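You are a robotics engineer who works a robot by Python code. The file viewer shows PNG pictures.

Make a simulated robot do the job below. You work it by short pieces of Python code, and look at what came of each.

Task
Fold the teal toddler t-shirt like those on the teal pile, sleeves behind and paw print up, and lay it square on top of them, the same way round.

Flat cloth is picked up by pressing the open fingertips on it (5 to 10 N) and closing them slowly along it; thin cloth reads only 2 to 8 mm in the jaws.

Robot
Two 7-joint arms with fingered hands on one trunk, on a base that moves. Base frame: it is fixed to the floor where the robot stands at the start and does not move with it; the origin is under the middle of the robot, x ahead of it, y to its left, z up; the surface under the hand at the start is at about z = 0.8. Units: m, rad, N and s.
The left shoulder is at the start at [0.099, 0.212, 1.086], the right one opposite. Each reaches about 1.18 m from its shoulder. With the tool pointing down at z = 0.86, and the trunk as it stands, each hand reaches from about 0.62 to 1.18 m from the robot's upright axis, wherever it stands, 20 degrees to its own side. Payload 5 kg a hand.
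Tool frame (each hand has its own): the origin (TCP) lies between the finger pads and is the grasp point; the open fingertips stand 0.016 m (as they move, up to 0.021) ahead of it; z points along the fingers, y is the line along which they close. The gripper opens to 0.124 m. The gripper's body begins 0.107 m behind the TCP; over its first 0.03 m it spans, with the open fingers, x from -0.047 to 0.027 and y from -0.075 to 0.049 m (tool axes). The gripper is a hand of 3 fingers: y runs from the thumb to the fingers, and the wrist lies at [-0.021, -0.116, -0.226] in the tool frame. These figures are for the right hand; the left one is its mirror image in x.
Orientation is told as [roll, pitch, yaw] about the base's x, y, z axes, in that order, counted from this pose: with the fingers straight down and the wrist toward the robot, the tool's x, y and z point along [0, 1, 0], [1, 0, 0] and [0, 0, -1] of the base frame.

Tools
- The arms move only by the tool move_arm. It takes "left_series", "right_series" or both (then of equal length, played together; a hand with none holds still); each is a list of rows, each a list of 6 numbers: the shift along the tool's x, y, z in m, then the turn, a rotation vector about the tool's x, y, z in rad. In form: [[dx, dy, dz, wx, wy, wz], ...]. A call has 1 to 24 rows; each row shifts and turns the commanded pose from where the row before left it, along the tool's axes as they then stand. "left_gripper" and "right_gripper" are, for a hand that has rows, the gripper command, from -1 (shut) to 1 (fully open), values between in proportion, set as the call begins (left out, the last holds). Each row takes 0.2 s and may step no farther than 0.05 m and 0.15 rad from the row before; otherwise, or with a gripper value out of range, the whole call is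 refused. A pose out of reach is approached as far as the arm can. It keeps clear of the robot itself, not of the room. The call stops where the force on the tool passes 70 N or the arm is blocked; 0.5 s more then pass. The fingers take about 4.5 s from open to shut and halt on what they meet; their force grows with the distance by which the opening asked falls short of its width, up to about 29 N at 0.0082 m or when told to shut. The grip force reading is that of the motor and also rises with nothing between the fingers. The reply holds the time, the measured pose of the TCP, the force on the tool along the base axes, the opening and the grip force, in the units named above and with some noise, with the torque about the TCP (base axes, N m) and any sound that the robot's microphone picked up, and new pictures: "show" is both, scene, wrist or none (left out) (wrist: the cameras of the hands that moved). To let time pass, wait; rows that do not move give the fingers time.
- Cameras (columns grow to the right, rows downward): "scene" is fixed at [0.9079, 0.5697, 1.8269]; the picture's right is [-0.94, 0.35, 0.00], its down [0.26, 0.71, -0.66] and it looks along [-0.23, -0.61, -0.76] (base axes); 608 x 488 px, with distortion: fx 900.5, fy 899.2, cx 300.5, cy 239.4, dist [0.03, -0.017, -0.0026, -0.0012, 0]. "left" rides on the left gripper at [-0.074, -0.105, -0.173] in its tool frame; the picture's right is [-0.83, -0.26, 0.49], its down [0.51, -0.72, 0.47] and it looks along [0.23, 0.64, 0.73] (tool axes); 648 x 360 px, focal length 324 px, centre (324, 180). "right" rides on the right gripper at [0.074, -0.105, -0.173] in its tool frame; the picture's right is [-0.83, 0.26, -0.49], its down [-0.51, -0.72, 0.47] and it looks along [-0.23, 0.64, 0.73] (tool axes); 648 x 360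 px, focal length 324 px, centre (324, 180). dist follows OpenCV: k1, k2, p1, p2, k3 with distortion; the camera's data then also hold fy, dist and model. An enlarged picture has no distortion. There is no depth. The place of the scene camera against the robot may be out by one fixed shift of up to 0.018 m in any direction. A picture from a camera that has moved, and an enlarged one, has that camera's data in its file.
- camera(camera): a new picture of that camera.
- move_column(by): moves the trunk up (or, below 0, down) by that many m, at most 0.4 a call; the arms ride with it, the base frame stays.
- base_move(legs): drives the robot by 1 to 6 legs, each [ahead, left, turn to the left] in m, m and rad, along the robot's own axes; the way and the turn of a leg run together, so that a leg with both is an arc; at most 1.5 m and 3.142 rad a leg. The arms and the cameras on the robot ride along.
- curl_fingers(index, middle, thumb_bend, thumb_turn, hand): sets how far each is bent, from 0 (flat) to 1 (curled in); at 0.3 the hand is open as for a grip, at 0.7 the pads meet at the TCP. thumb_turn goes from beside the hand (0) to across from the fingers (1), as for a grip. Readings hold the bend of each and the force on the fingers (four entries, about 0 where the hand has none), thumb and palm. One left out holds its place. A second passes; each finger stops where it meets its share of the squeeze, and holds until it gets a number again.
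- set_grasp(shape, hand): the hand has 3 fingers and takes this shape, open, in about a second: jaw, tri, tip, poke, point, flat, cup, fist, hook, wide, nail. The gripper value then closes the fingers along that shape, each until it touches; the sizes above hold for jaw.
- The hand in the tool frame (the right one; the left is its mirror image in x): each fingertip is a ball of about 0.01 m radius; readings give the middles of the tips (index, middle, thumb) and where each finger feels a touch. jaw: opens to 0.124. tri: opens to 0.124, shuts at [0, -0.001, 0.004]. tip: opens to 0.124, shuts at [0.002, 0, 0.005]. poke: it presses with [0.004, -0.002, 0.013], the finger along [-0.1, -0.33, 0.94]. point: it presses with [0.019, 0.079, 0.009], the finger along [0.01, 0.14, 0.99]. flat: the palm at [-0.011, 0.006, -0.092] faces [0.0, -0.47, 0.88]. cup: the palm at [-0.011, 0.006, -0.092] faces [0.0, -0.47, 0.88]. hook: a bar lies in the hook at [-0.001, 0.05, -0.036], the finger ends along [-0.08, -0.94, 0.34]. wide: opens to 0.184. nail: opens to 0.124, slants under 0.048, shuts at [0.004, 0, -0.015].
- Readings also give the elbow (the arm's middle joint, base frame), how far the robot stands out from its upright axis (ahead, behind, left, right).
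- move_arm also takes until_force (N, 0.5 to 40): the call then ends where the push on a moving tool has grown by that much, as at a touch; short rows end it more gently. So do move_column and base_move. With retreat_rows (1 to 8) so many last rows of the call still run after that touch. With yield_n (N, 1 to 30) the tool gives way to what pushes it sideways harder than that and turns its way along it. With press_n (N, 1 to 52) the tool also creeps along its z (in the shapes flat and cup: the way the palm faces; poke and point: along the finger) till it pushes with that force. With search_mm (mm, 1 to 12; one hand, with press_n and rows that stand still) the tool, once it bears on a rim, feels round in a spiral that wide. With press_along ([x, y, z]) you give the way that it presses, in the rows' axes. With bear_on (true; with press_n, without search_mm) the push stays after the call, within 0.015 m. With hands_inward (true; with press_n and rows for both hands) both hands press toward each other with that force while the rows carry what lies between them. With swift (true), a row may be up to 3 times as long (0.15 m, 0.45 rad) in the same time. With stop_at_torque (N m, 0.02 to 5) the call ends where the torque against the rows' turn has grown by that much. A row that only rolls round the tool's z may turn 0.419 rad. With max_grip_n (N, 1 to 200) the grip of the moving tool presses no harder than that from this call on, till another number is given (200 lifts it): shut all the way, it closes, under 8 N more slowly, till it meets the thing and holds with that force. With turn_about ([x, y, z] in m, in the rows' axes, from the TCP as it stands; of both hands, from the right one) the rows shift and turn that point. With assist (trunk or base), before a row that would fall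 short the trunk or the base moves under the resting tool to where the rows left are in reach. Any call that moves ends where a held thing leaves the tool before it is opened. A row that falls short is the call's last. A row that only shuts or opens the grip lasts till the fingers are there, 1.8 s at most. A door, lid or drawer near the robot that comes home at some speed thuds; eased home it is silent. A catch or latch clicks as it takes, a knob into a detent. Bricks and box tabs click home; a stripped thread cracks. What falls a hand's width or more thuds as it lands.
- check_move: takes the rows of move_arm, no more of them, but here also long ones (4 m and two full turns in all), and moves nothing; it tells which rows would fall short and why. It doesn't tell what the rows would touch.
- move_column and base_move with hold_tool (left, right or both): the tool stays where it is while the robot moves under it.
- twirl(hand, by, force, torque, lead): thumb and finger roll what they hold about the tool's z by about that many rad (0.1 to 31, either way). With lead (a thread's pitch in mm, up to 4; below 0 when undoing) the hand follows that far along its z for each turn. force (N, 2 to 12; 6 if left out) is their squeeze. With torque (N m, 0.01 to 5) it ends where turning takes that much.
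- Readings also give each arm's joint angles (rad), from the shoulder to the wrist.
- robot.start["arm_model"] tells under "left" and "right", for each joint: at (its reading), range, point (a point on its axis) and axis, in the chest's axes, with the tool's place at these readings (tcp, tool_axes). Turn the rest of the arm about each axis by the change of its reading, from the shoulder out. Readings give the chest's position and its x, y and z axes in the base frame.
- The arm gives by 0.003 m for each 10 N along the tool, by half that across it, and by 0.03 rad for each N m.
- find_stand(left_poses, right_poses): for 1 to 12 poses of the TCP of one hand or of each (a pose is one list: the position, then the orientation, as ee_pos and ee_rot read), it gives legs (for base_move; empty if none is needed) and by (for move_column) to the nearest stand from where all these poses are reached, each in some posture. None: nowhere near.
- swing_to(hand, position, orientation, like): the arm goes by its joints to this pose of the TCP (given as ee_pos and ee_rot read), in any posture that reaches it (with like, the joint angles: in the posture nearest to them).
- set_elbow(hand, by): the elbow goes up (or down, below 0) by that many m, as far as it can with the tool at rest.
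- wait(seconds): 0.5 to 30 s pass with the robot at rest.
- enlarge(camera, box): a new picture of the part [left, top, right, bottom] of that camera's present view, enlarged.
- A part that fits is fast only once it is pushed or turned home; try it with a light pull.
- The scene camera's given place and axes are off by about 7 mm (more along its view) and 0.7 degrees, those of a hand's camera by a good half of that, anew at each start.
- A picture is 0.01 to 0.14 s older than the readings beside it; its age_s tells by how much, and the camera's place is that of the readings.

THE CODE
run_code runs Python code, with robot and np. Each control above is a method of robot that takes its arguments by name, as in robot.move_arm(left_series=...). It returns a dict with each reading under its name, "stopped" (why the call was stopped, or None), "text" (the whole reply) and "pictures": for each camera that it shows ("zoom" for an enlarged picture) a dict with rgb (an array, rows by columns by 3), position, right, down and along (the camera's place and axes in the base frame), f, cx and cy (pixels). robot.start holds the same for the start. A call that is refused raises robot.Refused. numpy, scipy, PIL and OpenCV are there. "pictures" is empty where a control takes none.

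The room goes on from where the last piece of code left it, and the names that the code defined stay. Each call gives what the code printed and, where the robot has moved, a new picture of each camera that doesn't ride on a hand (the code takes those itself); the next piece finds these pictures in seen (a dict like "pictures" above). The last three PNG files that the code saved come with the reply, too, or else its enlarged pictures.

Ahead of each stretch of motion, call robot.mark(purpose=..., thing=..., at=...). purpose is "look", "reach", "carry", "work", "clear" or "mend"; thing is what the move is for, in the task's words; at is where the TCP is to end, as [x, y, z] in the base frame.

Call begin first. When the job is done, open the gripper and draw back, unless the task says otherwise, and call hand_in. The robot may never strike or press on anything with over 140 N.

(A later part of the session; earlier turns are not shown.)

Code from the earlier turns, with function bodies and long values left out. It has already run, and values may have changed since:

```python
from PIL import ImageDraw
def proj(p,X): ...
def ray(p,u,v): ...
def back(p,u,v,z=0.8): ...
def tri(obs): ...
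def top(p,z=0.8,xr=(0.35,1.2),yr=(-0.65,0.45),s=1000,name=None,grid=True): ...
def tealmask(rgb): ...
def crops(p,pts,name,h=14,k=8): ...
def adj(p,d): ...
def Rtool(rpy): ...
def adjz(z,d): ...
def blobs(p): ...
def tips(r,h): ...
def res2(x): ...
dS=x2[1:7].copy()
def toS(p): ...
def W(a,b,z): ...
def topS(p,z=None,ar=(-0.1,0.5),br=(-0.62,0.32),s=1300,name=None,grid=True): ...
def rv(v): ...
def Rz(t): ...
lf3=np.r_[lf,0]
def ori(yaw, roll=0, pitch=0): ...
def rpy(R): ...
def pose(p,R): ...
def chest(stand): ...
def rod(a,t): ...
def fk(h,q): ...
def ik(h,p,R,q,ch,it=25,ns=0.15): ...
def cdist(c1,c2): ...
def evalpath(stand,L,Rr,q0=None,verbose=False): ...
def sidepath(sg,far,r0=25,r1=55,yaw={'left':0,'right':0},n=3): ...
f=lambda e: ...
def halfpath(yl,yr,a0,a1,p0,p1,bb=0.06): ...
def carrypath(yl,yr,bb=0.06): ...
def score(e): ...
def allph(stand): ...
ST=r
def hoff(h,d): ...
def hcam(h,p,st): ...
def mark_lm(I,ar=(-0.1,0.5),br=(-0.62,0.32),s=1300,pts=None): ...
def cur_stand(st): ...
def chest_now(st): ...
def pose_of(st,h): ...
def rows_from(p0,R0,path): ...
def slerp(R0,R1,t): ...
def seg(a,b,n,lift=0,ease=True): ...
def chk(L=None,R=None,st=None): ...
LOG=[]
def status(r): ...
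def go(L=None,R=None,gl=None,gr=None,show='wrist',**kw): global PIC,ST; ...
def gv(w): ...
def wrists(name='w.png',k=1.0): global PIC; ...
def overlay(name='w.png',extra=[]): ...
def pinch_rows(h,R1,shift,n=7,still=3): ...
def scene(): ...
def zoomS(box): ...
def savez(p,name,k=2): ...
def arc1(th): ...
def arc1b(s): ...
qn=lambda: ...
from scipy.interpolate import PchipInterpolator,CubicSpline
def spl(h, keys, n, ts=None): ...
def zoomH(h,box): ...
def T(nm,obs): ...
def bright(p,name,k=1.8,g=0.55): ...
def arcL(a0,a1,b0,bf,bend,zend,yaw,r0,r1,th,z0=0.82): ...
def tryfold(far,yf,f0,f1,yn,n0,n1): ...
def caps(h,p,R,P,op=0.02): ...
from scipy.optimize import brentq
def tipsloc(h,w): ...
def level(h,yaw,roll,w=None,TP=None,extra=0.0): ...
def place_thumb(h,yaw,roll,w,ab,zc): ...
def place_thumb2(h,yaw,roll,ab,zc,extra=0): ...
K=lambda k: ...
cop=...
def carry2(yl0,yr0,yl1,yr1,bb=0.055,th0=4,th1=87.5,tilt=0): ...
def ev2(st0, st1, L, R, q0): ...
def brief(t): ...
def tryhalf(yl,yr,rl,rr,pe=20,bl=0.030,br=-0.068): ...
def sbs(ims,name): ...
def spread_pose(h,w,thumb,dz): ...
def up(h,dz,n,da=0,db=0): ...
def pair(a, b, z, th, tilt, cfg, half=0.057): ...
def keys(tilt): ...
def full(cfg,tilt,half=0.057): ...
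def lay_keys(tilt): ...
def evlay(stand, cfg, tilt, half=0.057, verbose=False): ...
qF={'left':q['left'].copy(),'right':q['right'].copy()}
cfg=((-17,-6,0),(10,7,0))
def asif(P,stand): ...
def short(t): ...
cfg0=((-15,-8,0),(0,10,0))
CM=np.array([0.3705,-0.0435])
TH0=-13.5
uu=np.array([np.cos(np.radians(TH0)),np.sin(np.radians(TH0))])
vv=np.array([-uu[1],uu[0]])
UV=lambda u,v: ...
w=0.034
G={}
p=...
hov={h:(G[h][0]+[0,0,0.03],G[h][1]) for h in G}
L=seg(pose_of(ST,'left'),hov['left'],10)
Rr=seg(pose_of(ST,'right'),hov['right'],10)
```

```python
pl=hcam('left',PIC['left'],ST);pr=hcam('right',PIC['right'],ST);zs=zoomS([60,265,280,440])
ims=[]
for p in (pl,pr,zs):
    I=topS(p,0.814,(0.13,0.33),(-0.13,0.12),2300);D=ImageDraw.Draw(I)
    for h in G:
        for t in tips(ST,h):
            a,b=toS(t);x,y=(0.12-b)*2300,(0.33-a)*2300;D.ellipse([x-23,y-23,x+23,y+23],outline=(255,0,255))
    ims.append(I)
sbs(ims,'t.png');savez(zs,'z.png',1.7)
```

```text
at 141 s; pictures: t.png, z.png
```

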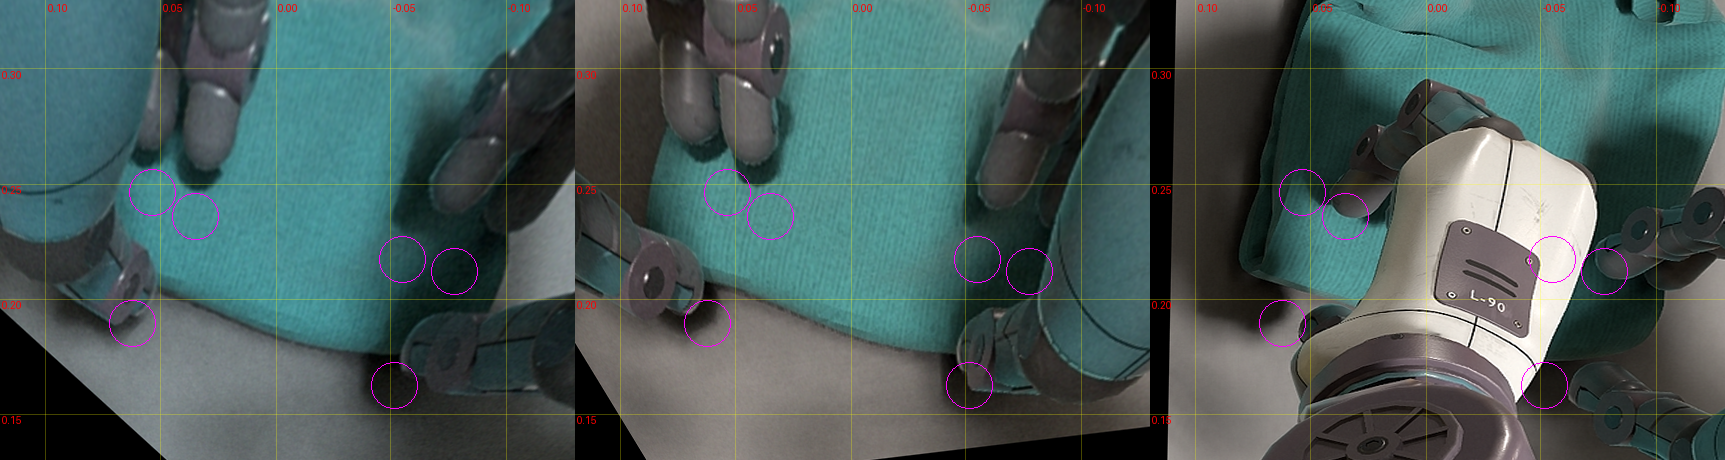

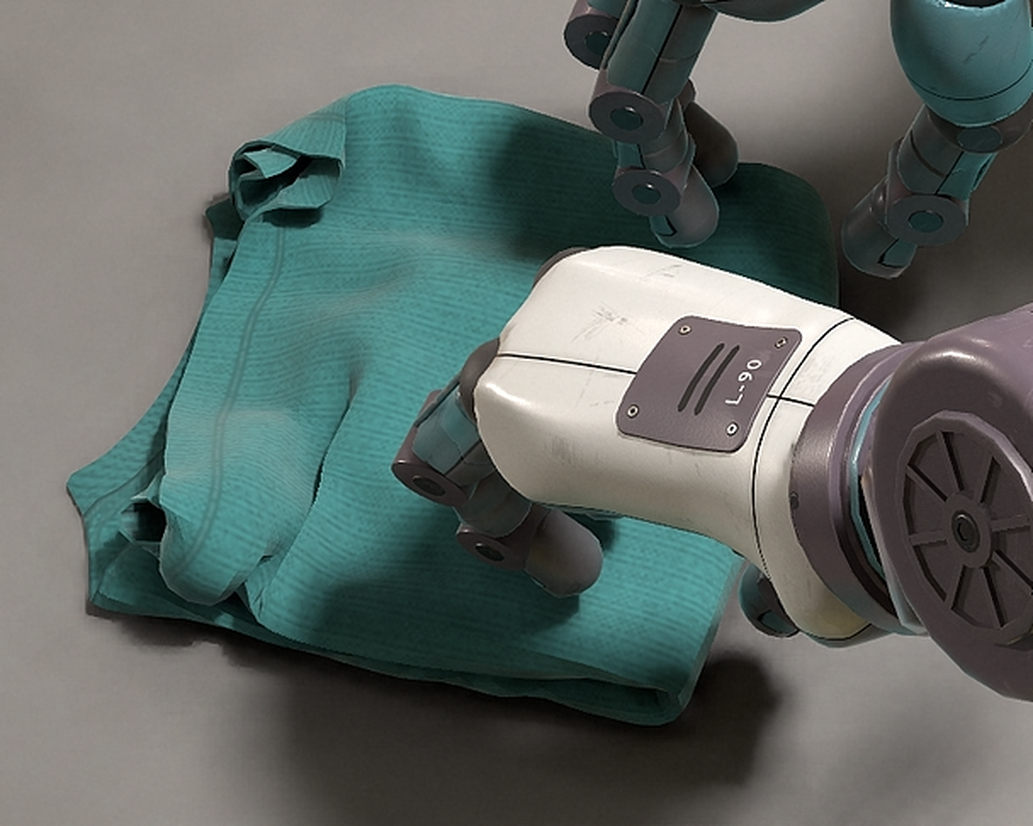

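```python
fw=W(*uu,0)-W(0,0,0)
G2={'left':(G['left'][0]+fw*0.004+[0,0,0.003],G['left'][1]),'right':(G['right'][0]+fw*0.001+[0,0,0.003],G['right'][1])}
L=seg(pose_of(ST,'left'),G2['left'],4);Rr=seg(pose_of(ST,'right'),G2['right'],4)
r=go(L,Rr,show=None)
zr6=[[0]*6]*5
r=robot.move_arm(left_series=zr6,right_series=zr6,press_n=8);ST=r;LOG.append(r);status(r)
for h in G: print(h,'cop',cop(h),[(toS(t).round(3),t[2].round(4)) for t in tips(ST,h)])
wrists('w.png')
```

```text
t 142.7 stopped None
  left S [0.2188 0.0515] z 0.8243 F [-0.6, 0.2, 2.0] w 0.0348 g 0.0 ff [0.1, 0.1, 0.1, 0.1, 0.1, 0.0] q [2.21, 0.94, -1.72, 1.85, 1.14, -0.69, 0.72]
  right S [ 0.1894 -0.058 ] z 0.827 F [0.3, -0.1, 1.8] w 0.0338 g 0.0 ff [0.0, 0.0, 0.0, 0.0, 0.0, 0.0] q [1.86, 0.5, -1.32, 1.94, -2.63, 1.58, -1.58]
t 144.2 stopped None
  left S [0.2191 0.0509] z 0.8225 F [-1.5, 1.3, 8.6] w 0.0329 g 0.1 ff [0.0, 0.0, 0.1, 0.0, 1.7, 0.1] q [2.2, 0.94, -1.71, 1.85, 1.13, -0.69, 0.73]
  right S [ 0.1893 -0.0583] z 0.8249 F [-0.2, 0.1, 6.3] w 0.0346 g 0.0 ff [0.1, 0.0, 0.0, 0.1, 2.4, 0.0] q [1.86, 0.5, -1.32, 1.94, -2.64, 1.57, -1.58]
left cop [0.239 0.057] [(array([0.241, 0.033]), np.float64(0.8217)), (array([0.25 , 0.054]), np.float64(0.82)), (array([0.194, 0.061]), np.float64(0.8152))]
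right cop [ 0.182 -0.071] [(array([ 0.218, -0.055]), np.float64(0.8257)), (array([ 0.214, -0.077]), np.float64(0.8221)), (array([ 0.164, -0.052]), np.float64(0.8175))]
at 144 s; pictures: scene, w.png
```

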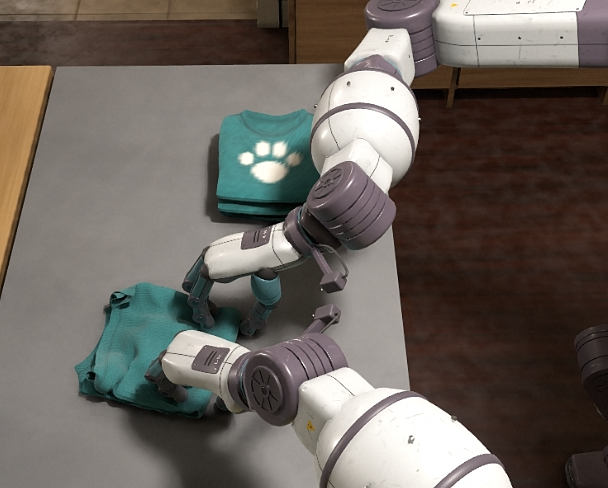

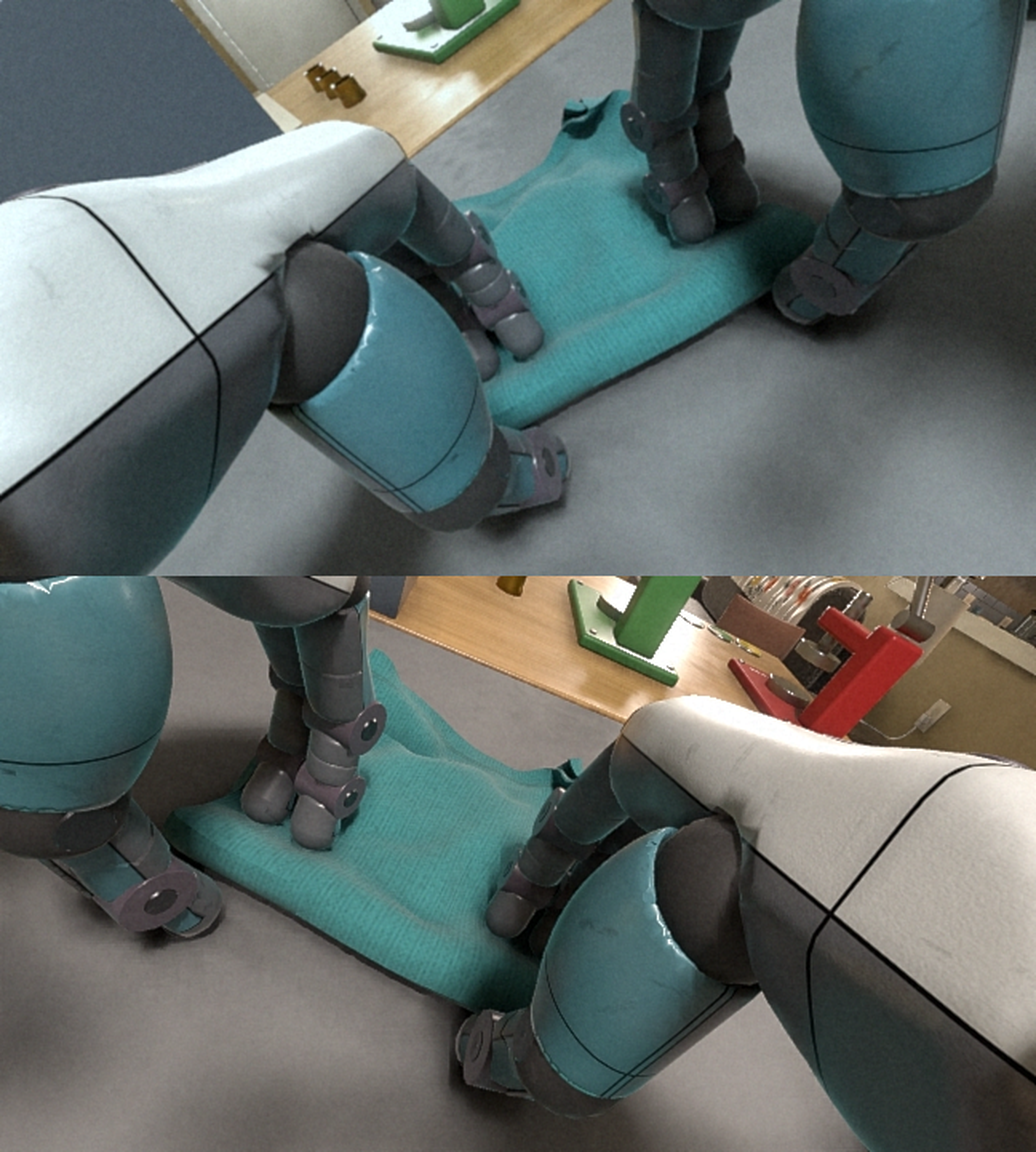

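```python
zr6=[[0]*6]*10
r=robot.move_arm(left_series=zr6,right_series=zr6,press_n=7,left_gripper=-1,right_gripper=-1);ST=r;LOG.append(r);status(r)
wrists('w.png');zs=zoomS([60,265,280,440]);savez(zs,'z.png',1.7)
```

```text
t 147.9 stopped None
  left S [0.2194 0.05  ] z 0.8228 F [0.2, -1.6, 7.5] w 0.0011 g 29.3 ff [0.0, 0.0, 0.1, 0.1, 0.0, 0.0] q [2.2, 0.94, -1.71, 1.85, 1.13, -0.69, 0.73]
  right S [ 0.1904 -0.058 ] z 0.8242 F [1.4, -0.2, 7.1] w 0.0027 g 29.3 ff [0.0, 0.2, 0.0, 0.0, 0.0, 0.1] q [1.86, 0.5, -1.32, 1.94, -2.64, 1.57, -1.58]
at 150 s; pictures: scene, w.png, z.png
```

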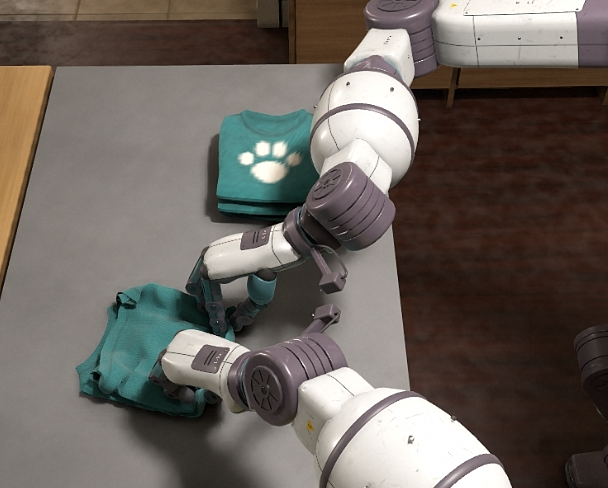

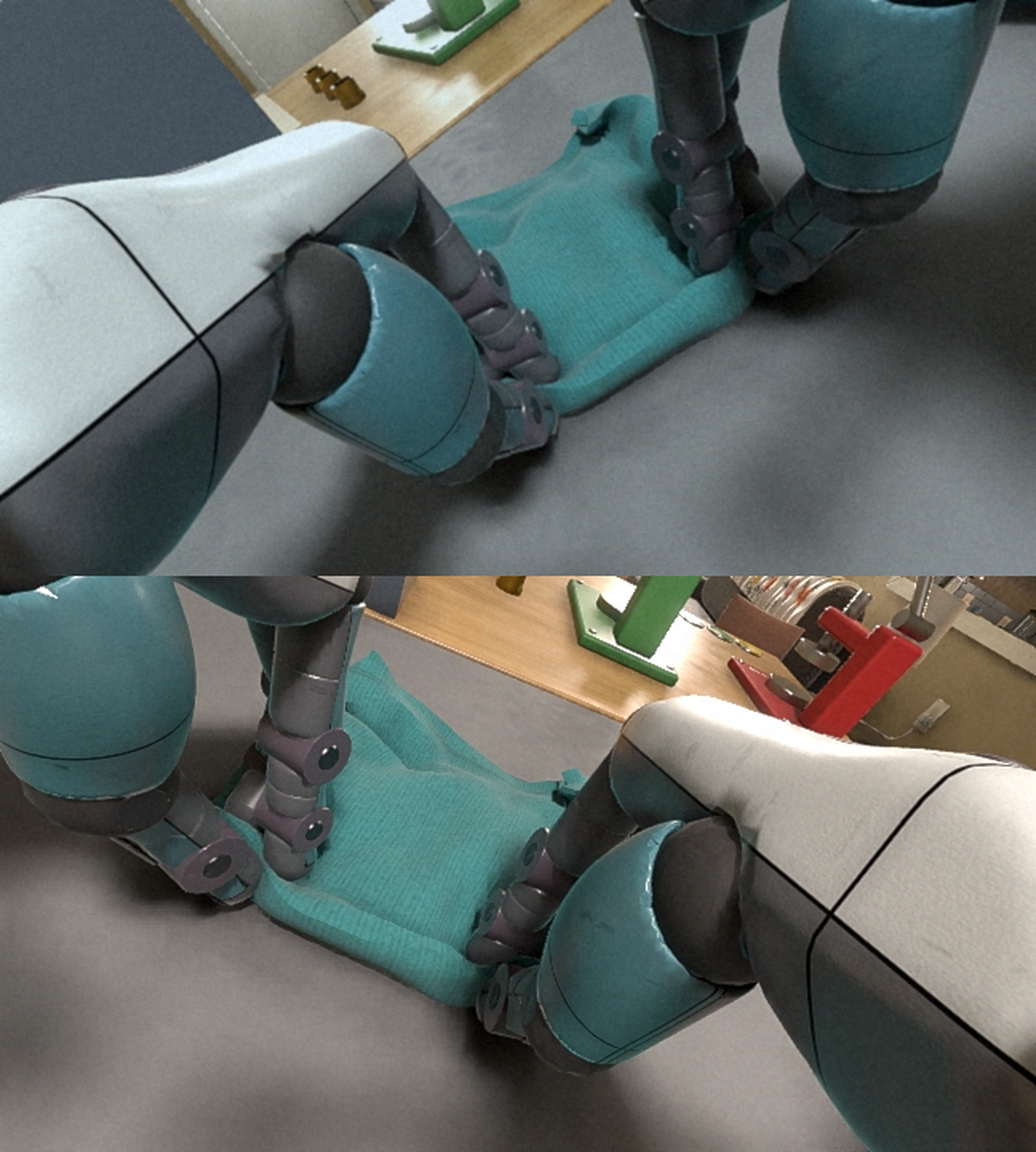

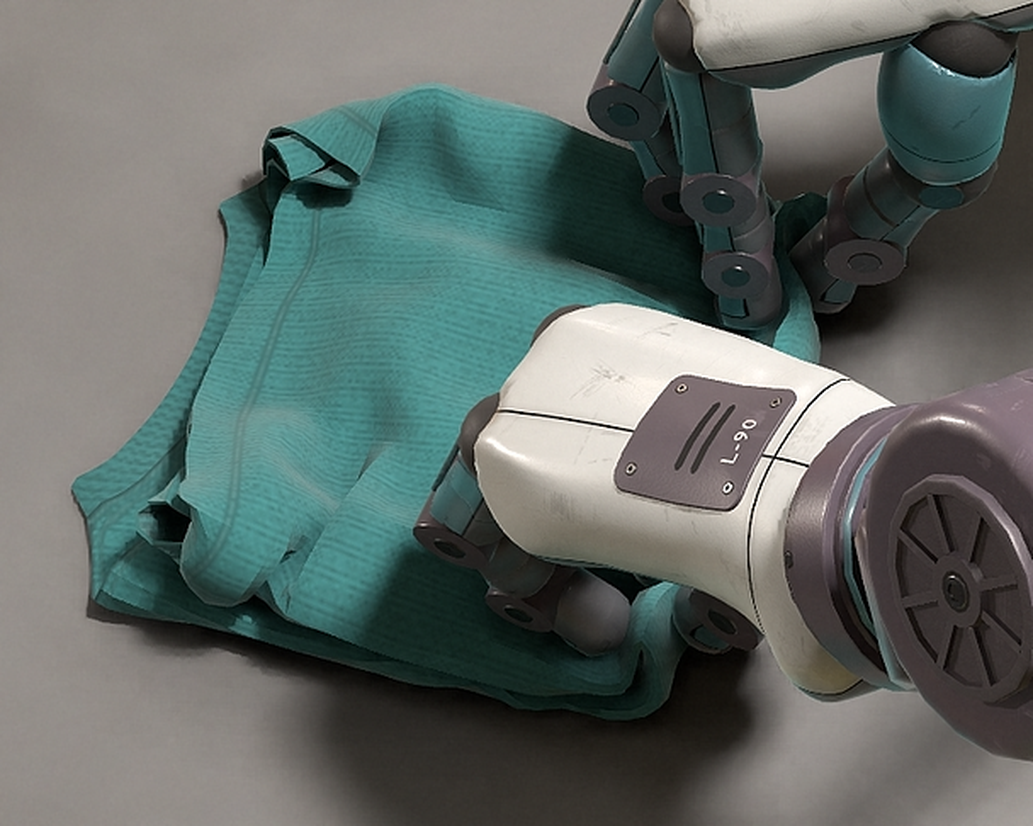

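```python
P0={h:pose_of(ST,h) for h in G}
C0p=(P0['left'][0]+P0['right'][0])/2
dd=toS(P0['left'][0])-toS(P0['right'][0]);print(toS(C0p),np.linalg.norm(dd),np.degrees(np.arctan2(-dd[0],dd[1])))
THp=np.degrees(np.arctan2(-dd[0],dd[1]))
# each hand's pose in the pair's frame
REL={h:(Rz(-np.radians(THp))@(P0[h][0]-C0p)*[1,1,0],Rz(-np.radians(THp))@P0[h][1]) for h in G}
def pr2(a,b,z,th,tilt,sp=0.0):
    Rm=Rz(np.radians(th))@rv(lf3*np.radians(tilt))
    return {h:(W(a,b,z)+Rm@(REL[h][0]*(1+sp/0.112)),Rm@REL[h][1]) for h in G}
def ppath(keys,n,ts=None):
    Kk=np.array(keys,float);ts=np.linspace(0,1,len(Kk)) if ts is None else np.array(ts,float)
    F=PchipInterpolator(ts,Kk);P=[pr2(*k) for k in F(np.linspace(0,ts[-1],n+1)[1:])]
    return [p['left'] for p in P],[p['right'] for p in P]
a0,b0=toS(C0p);z0=C0p[2]
k0=(a0,b0,z0,THp,0,0)
k1=(a0+0.002,b0,z0+0.02,THp,0,0);k2=(a0+0.012,b0-0.003,z0+0.06,THp,-2,0.001);k3=(a0+0.03,b0-0.008,z0+0.105,THp,-4,0.002)
L,Rr=ppath([k0,k1,k2,k3],10,[0,3,6.5,10])
print(brief(chk(L,Rr)))
robot.mark(purpose='carry',thing='teal toddler t-shirt',at=[float(x) for x in pr2(0.13,-0.27,0.89,87.5,30)['left'][0]])
r=go(L,Rr,show=None);KN=k3
wrists('w.png');zs=zoomS([40,225,300,440]);savez(zs,'z.png',1.7)
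```

```text
[ 0.20492515 -0.00398835] 0.11180134167352374 -15.034558790135215
every row is in reach
t 155.5 stopped None
  left S [0.25   0.0425] z 0.9238 F [-0.8, -0.8, -0.3] w 0.0003 g 29.5 ff [0.0, 0.1, 0.0, 0.0, 0.1, 0.1] q [2.29, 0.92, -1.64, 1.8, 1.25, -0.76, 0.65]
  right S [ 0.2209 -0.066 ] z 0.9236 F [0.8, 0.6, 0.2] w 0.0024 g 29.5 ff [0.0, 0.1, 0.1, 0.0, 0.0, 0.1] q [1.99, 0.49, -1.27, 1.9, -2.56, 1.61, -1.65]
at 156 s; pictures: scene, w.png, z.png
```

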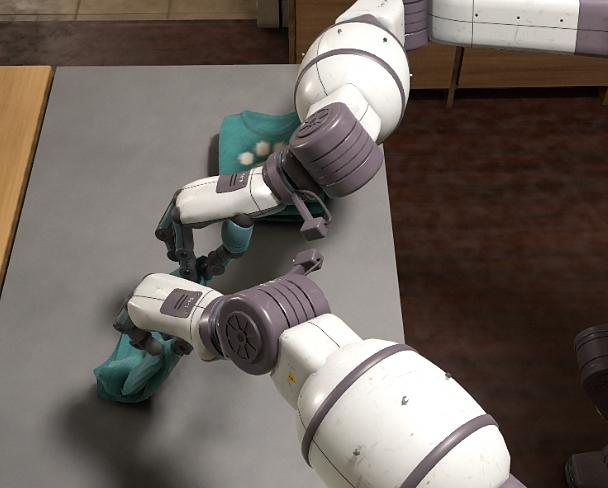

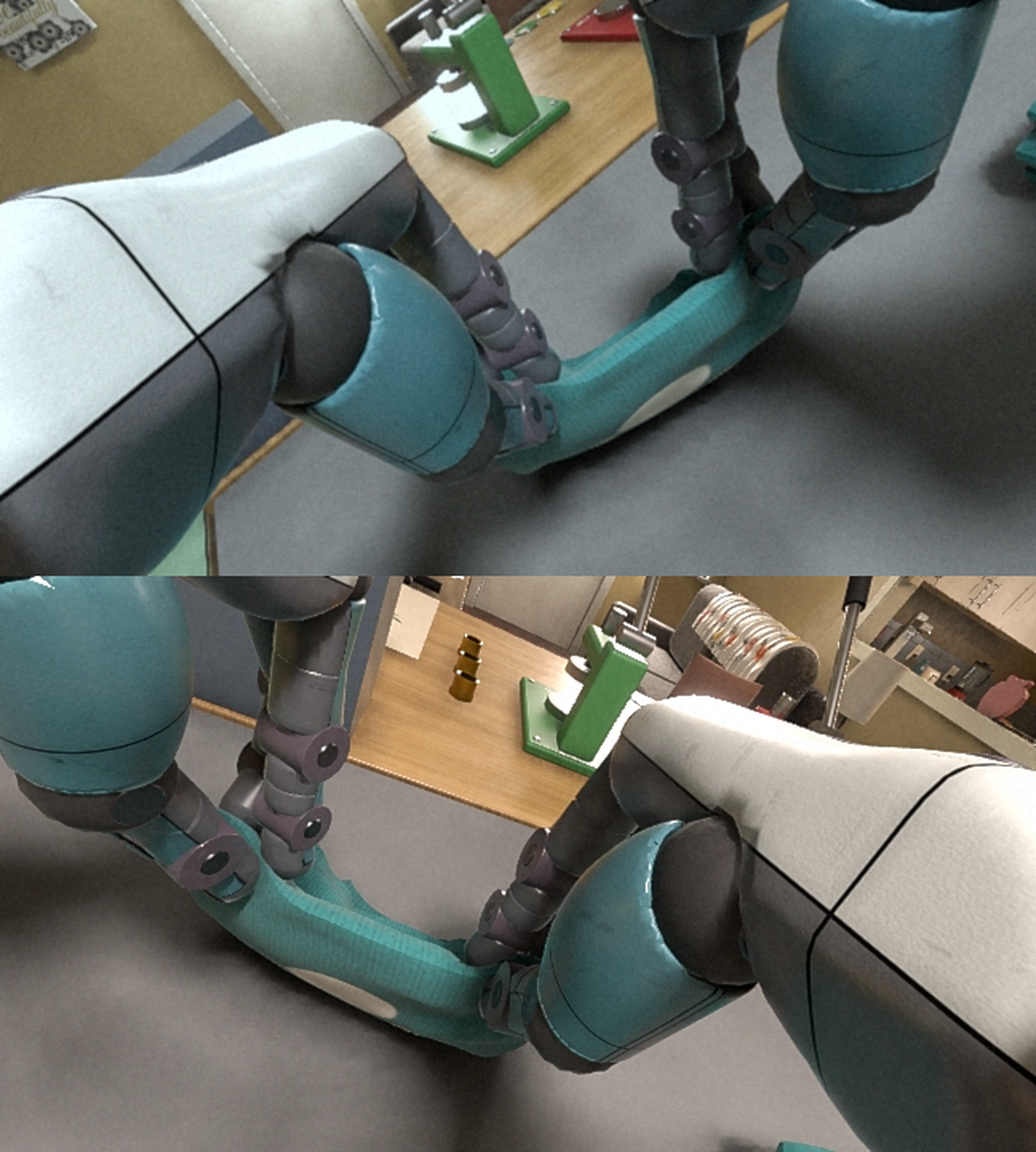

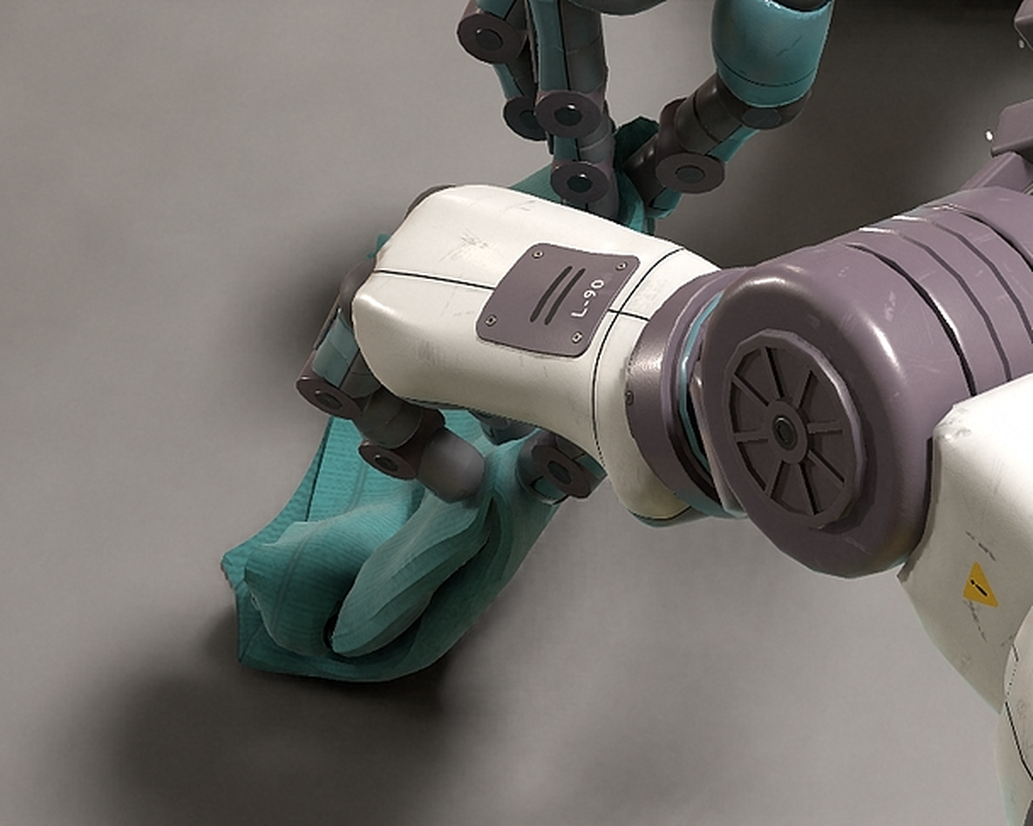

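```python
ks=[KN,(0.255,-0.018,0.975,THp+1,-6,0.003),(0.255,-0.035,1.03,THp+5,-8,0.003),(0.225,-0.09,1.085,0,-10,0.003)]
L,Rr=ppath(ks,14,[0,4,8,14])
print(brief(chk(L,Rr)))
r=go(L,Rr,show=None);KN=ks[-1]
wrists('w.png');zs=zoomS([40,130,340,380]);savez(zs,'z.png',1.7)
```

```text
every row is in reach
t 159.5 stopped None
  left S [ 0.2252 -0.0329] z 1.0852 F [-0.7, -1.5, 0.3] w 0.0 g 29.1 ff [0.1, 0.0, 0.0, 0.0, 0.0, 0.1] q [2.51, 0.79, -1.58, 1.93, 1.02, -1.09, 1.18]
  right S [ 0.2243 -0.1475] z 1.0856 F [0.8, 1.3, 0.3] w 0.0022 g 29.1 ff [0.0, 0.0, 0.0, 0.1, 0.0, 0.0] q [2.12, 0.68, -1.1, 1.95, -2.31, 1.42, -2.02]
at 161 s; pictures: scene, w.png, z.png
```

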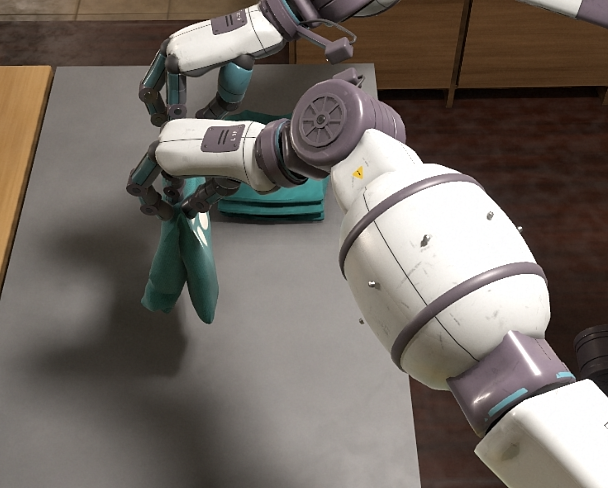

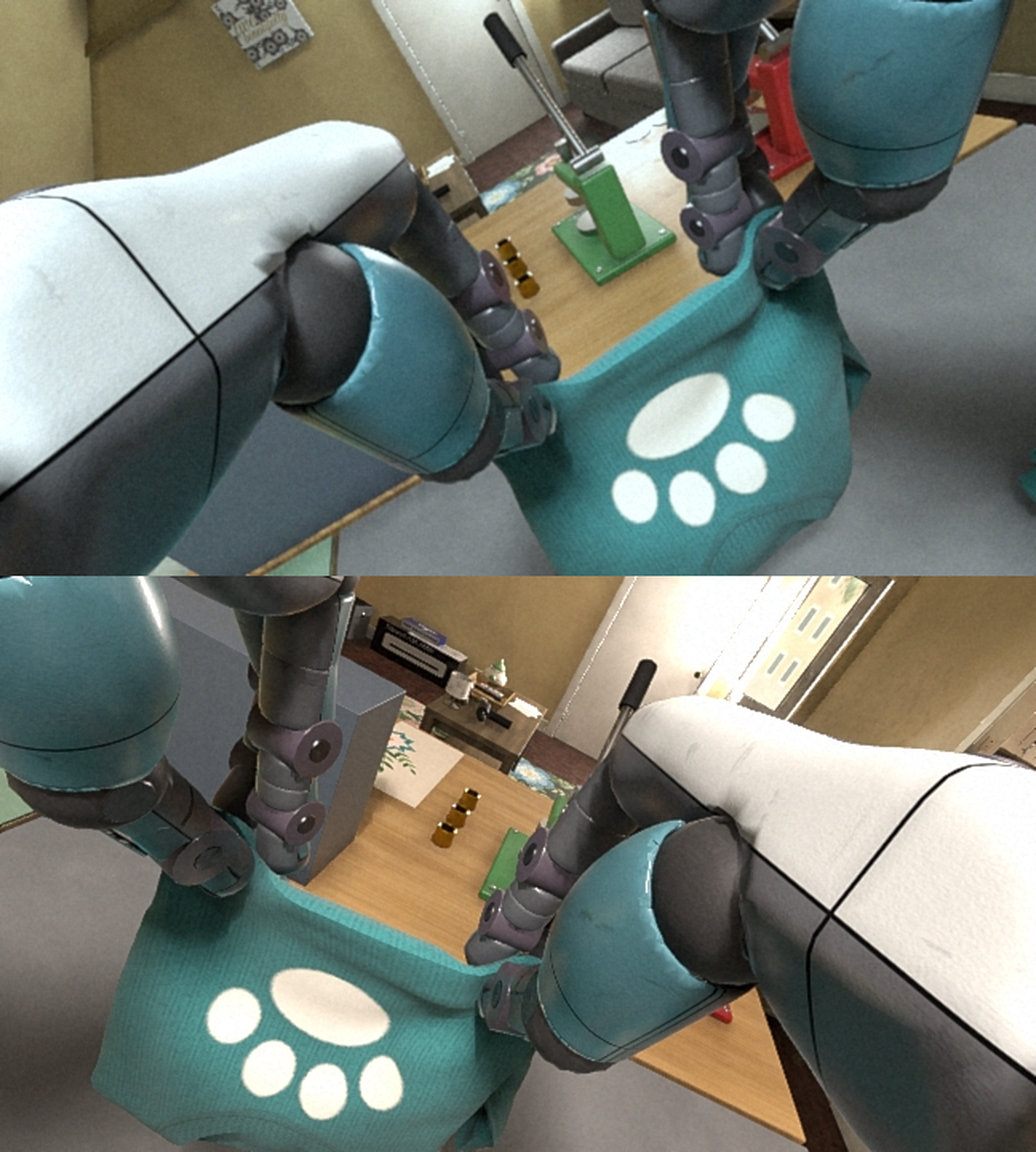

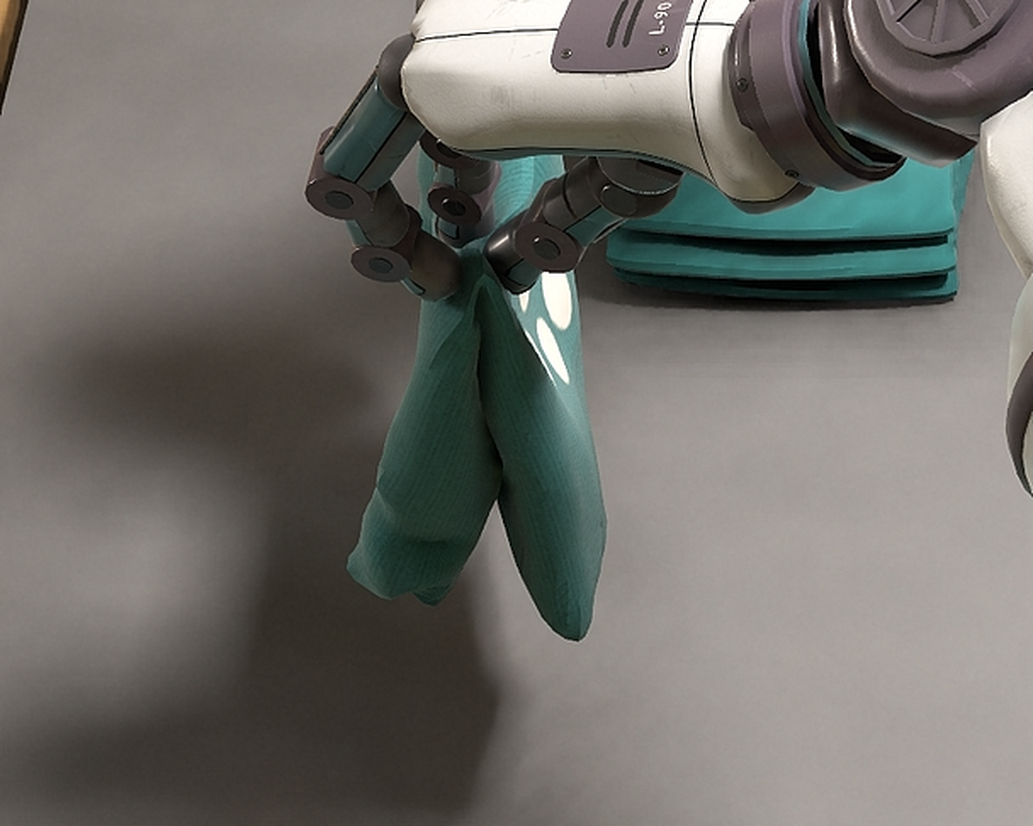

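```python
zl=zoomH('left',[300,130,600,360]);zr=zoomH('right',[40,150,400,360])
bright(zl,'l.png',1.8,0.7);bright(zr,'r.png',1.8,0.7)
zs=zoomS([110,170,260,340]);bright(zs,'z.png',1.7,0.7)
```

```text
at 162 s; pictures: l.png, r.png, z.png
```

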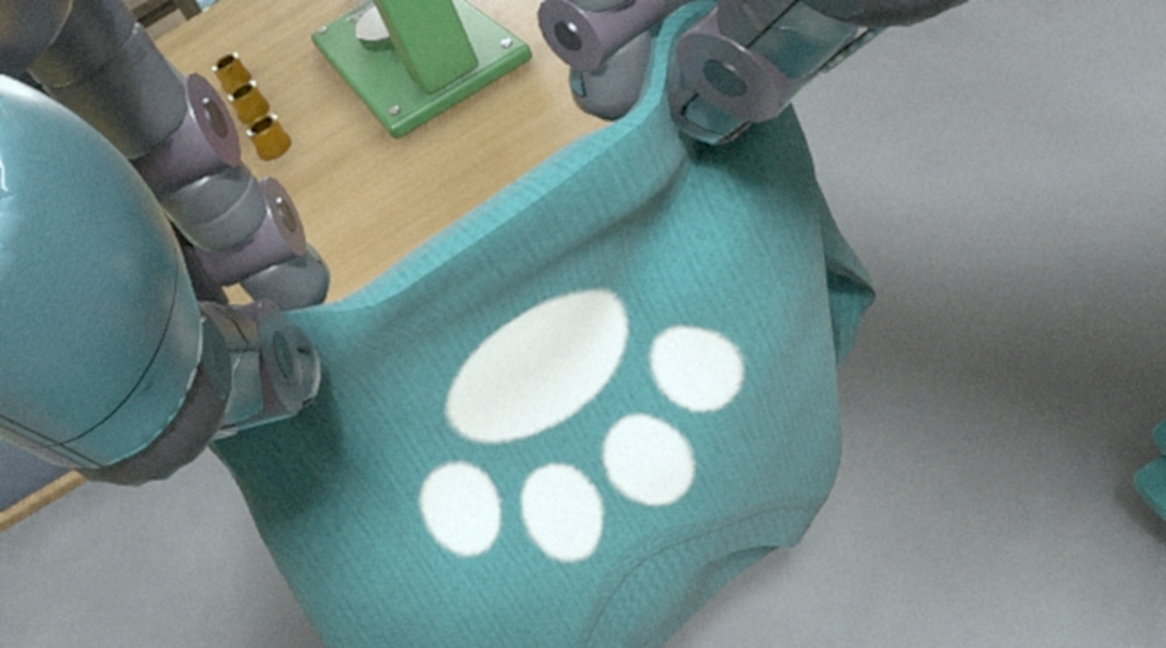

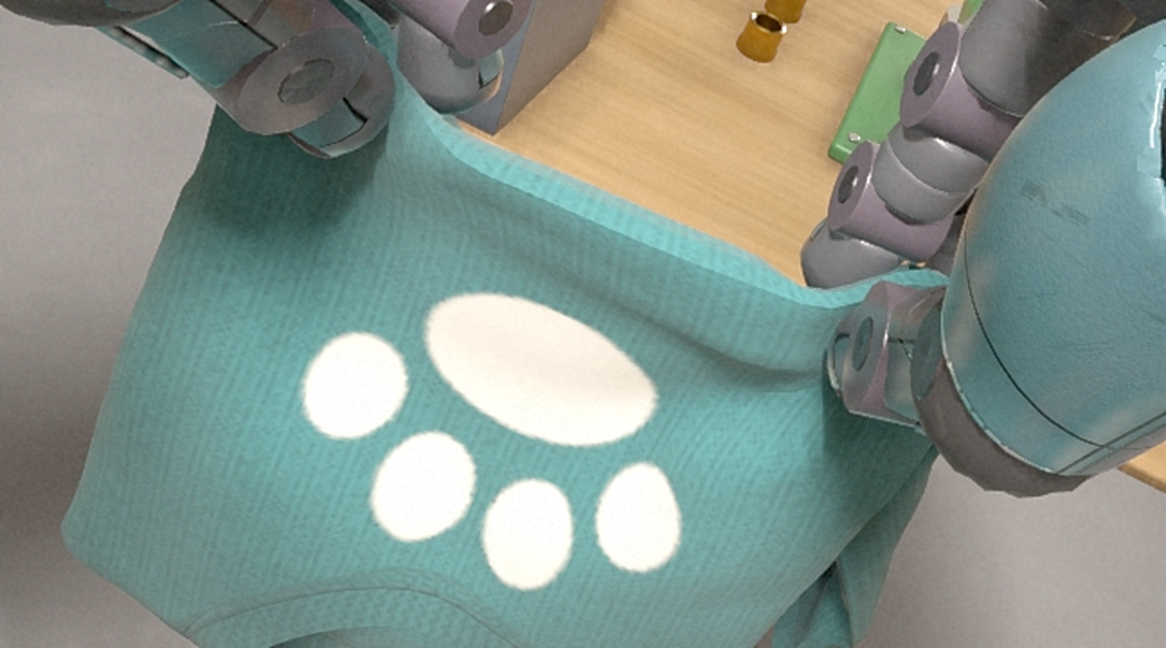

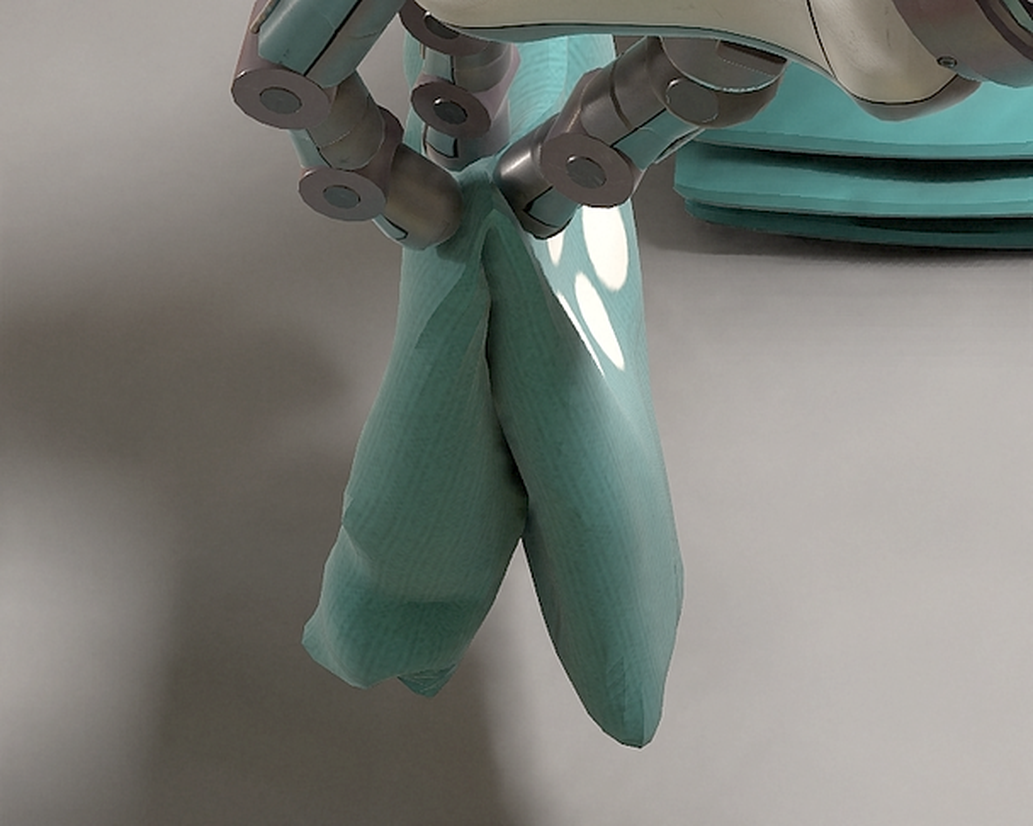

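```python
k=1.8
def o2(nm,l,r_): return T(nm,[(zl,l[0]/k,l[1]/k),(zr,r_[0]/k,r_[1]/k)])
pad=o2('pad',(537,366),(541,369))
t1=o2('toe L',(460,508),(355,385));t2=o2('toe ML',(562,512),(423,486));t3=o2('toe MR',(648,460),(527,533));t4=o2('toe R',(697,368),(638,517))
shl=T('left shoulder',[(zr,65/k,540/k),(zs,642/1.7,745/1.7)])
print('TCP mid',toS((np.array(ST['left_ee_pos'])+ST['right_ee_pos'])/2),ST['left_ee_pos'][2])
# pile: paw in the earlier scene picture (hands were out of its way)
print([ (i,list(r_['pictures'].keys())) for i,r_ in enumerate(LOG) if r_['pictures']][:5], robot.start['pictures'].keys())
p0=adj(robot.start['pictures']['scene'],dS)
I=topS(p0,0.86,(0.0,0.26),(-0.48,-0.21),3000,name='t.png')
```

```text
pad [ 0.216 -0.085] 1.033 [[0.7, 0.8], [0.5, -1.1]]
toe L [ 0.207 -0.05 ] 1.013 [[0.7, 0.9], [0.6, -1.2]]
toe ML [ 0.205 -0.072] 0.993 [[0.9, 1.1], [0.7, -1.5]]
toe MR [ 0.205 -0.098] 0.993 [[1.0, 1.1], [0.6, -1.6]]
toe R [ 0.207 -0.119] 1.013 [[0.7, 0.7], [0.4, -1.0]]
left shoulder [0.199 0.009] 0.916 [[2.5, -1.8], [2.2, 0.9]]
TCP mid [ 0.22475986 -0.09022144] 1.0852
[(0, ['right', 'left']), (1, ['right', 'left']), (3, ['right', 'left']), (4, ['right', 'left']), (5, ['right', 'left'])] dict_keys(['scene', 'right', 'left'])
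at 162 s; pictures: t.png
```

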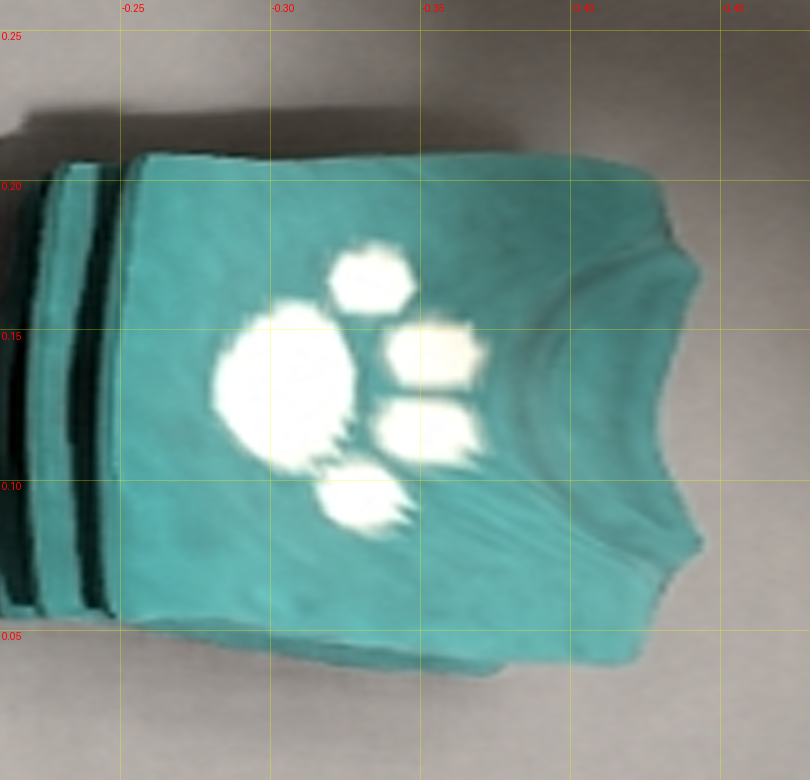

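```python
def backb(p,u,v,b):
    r_=ray(p,u,v);o=np.array(p['position']);t=(b-toS(o)[1])/(r_@lf3);X=o+r_*t;return toS(X).round(3),X[2].round(3)
print('hem L',backb(zs,360/1.7,686/1.7,-0.005),backb(zs,305/1.7,635/1.7,-0.01),backb(zs,432/1.7,696/1.7,-0.04))
def drape(tl,aa=0.135):
    return [(aa-0.008,-0.50,1.075,87.5,-5,0.003),(aa-0.008,-0.495,1.028,87.5,0,0.003),(aa-0.006,-0.44,1.005,87.5,tl*0.15,0.003),(aa-0.003,-0.38,0.975,87.5,tl*0.4,0.003),(aa-0.001,-0.325,0.935,87.5,tl*0.7,0.003),(aa,-0.285,0.903,87.5,tl*0.9,0.003),(aa+0.001,-0.259,0.889,87.5,tl,0.003)]
for st_ in [(-0.40,-0.90,55,0),(-0.36,-0.91,58,0),(-0.32,-0.95,60,0),(-0.28,-0.96,62,0)]:
  a,b,hd,_=st_;c,s=np.cos(np.radians(hd)),np.sin(np.radians(hd))
  k0=(a+0.823*c,b+0.823*s,1.085,hd-1,-10,0.003)
  for tl in (30,42):
    D_=drape(tl);ks=[k0,(0.5*(k0[0]+D_[0][0]),0.5*(k0[1]+D_[0][1]),1.088,0.5*(hd+87.5),-8,0.003)]+D_
    L,Rr=ppath(ks,24)
    print(st_,tl,brief(chk(asif(L,st_),asif(Rr,st_))),f(evalpath(st_,L[::2]+L[-1:],Rr[::2]+Rr[-1:],q0=qn())))
```

```text
hem L (array([ 0.27 , -0.005]), np.float64(0.925)) (array([ 0.283, -0.01 ]), np.float64(0.94)) (array([ 0.261, -0.04 ]), np.float64(0.871))
(-0.4, -0.9, 55, 0) 30 every row is in reach {'mL': 0.15, 'mR': 0.02, 'clear': 0.013, 'err': 0.0, 'low': 0.161}
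(-0.4, -0.9, 55, 0) 42 right hand would fall short: row 24 (row 24: joint 7 at its end (1 is at the shoulder); short by 0.004 m and 0.017 rad; another posture of the arm reaches the last pose; with assist the robot looks for a place from which the rows are in reach) {'mL': 0.15, 'mR': 0.0, 'clear': 0.013, 'err': 0.005, 'low': 0.148}
(-0.36, -0.91, 58, 0) 30 every row is in reach {'mL': 0.15, 'mR': 0.12, 'clear': 0.013, 'err': 0.0, 'low': 0.161}
(-0.36, -0.91, 58, 0) 42 every row is in reach {'mL': 0.15, 'mR': 0.08, 'clear': 0.013, 'err': 0.0, 'low': 0.148}
(-0.32, -0.95, 60, 0) 30 every row is in reach {'mL': 0.17, 'mR': 0.17, 'clear': 0.013, 'err': 0.0, 'low': 0.161}
(-0.32, -0.95, 60, 0) 42 every row is in reach {'mL': 0.17, 'mR': 0.12, 'clear': 0.013, 'err': 0.0, 'low': 0.148}
(-0.28, -0.96, 62, 0) 30 every row is in reach {'mL': 0.17, 'mR': 0.25, 'clear': 0.013, 'err': 0.0, 'low': 0.161}
(-0.28, -0.96, 62, 0) 42 every row is in reach {'mL': 0.17, 'mR': 0.2, 'clear': 0.013, 'err': 0.0, 'low': 0.148}
at 162 s; pictures: scene
```

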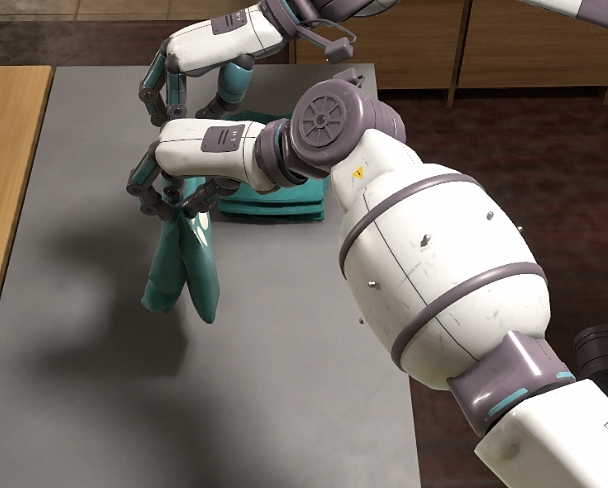

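```python
a0,b0,h0,_=cur_stand(ST);tg=(-0.33,-0.93,60)
dth=np.radians(tg[2]-h0);m=np.radians(h0)+dth/2;ch=np.array([tg[0]-a0,tg[1]-b0])
v=np.array([[np.cos(m),np.sin(m)],[-np.sin(m),np.cos(m)]])@ch/(np.sin(dth/2)/(dth/2))
print(a0,b0,h0,v,dth)
r=robot.base_move(legs=[[float(v[0]),float(v[1]),float(dth)]]);ST=r;LOG.append(r);status(r)
print(cur_stand(ST));print(r['text'][:300])
wrists('w.png')
```

```text
-0.5977196300915076 -0.10935764318044117 0.9058250373558276 [-0.19360755 -0.8816826 ] 1.031387921847738
t 167.0 stopped stopped in leg 1: the robot was blocked (the scanner: something stands in the base's way); the commanded pose is now the measured one
  left S [ 0.1966 -0.0378] z 1.0848 F [-0.6, -2.0, -0.3] w 0.0 g 29.0 ff [0.0, 0.1, 0.0, 0.0, 0.0, 0.1] q [2.51, 0.79, -1.58, 1.93, 1.02, -1.09, 1.18]
  right S [ 0.2089 -0.1502] z 1.0852 F [0.6, 1.6, 0.0] w 0.0019 g 29.0 ff [0.0, 0.0, 0.0, 0.1, 0.0, 0.1] q [2.12, 0.68, -1.1, 1.95, -2.31, 1.43, -2.02]
(np.float64(-0.6136597552393827), np.float64(-0.2104144708086132), np.float64(7.609431240386459), np.float64(9.999999999998899e-05))
clock: 167.0
left_ee_pos: [0.7807, -0.0917, 1.0848]
left_ee_rot: [-0.11, -0.34, -0.361]
left_ft_force: [-0.6, -2.0, -0.3]
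left_moment: [0.0, -0.01, 0.05]
left_grip_width: 0.0
left_gripper_force: 29.0
left_shape: jaw
left_bend: [0.65, 0.68, 0.7, 1.0]
left_finger forces: [0.0, 0.1, 0.0, 0.0, 0.0, 0.1]
at 167 s; pictures: scene, w.png
```

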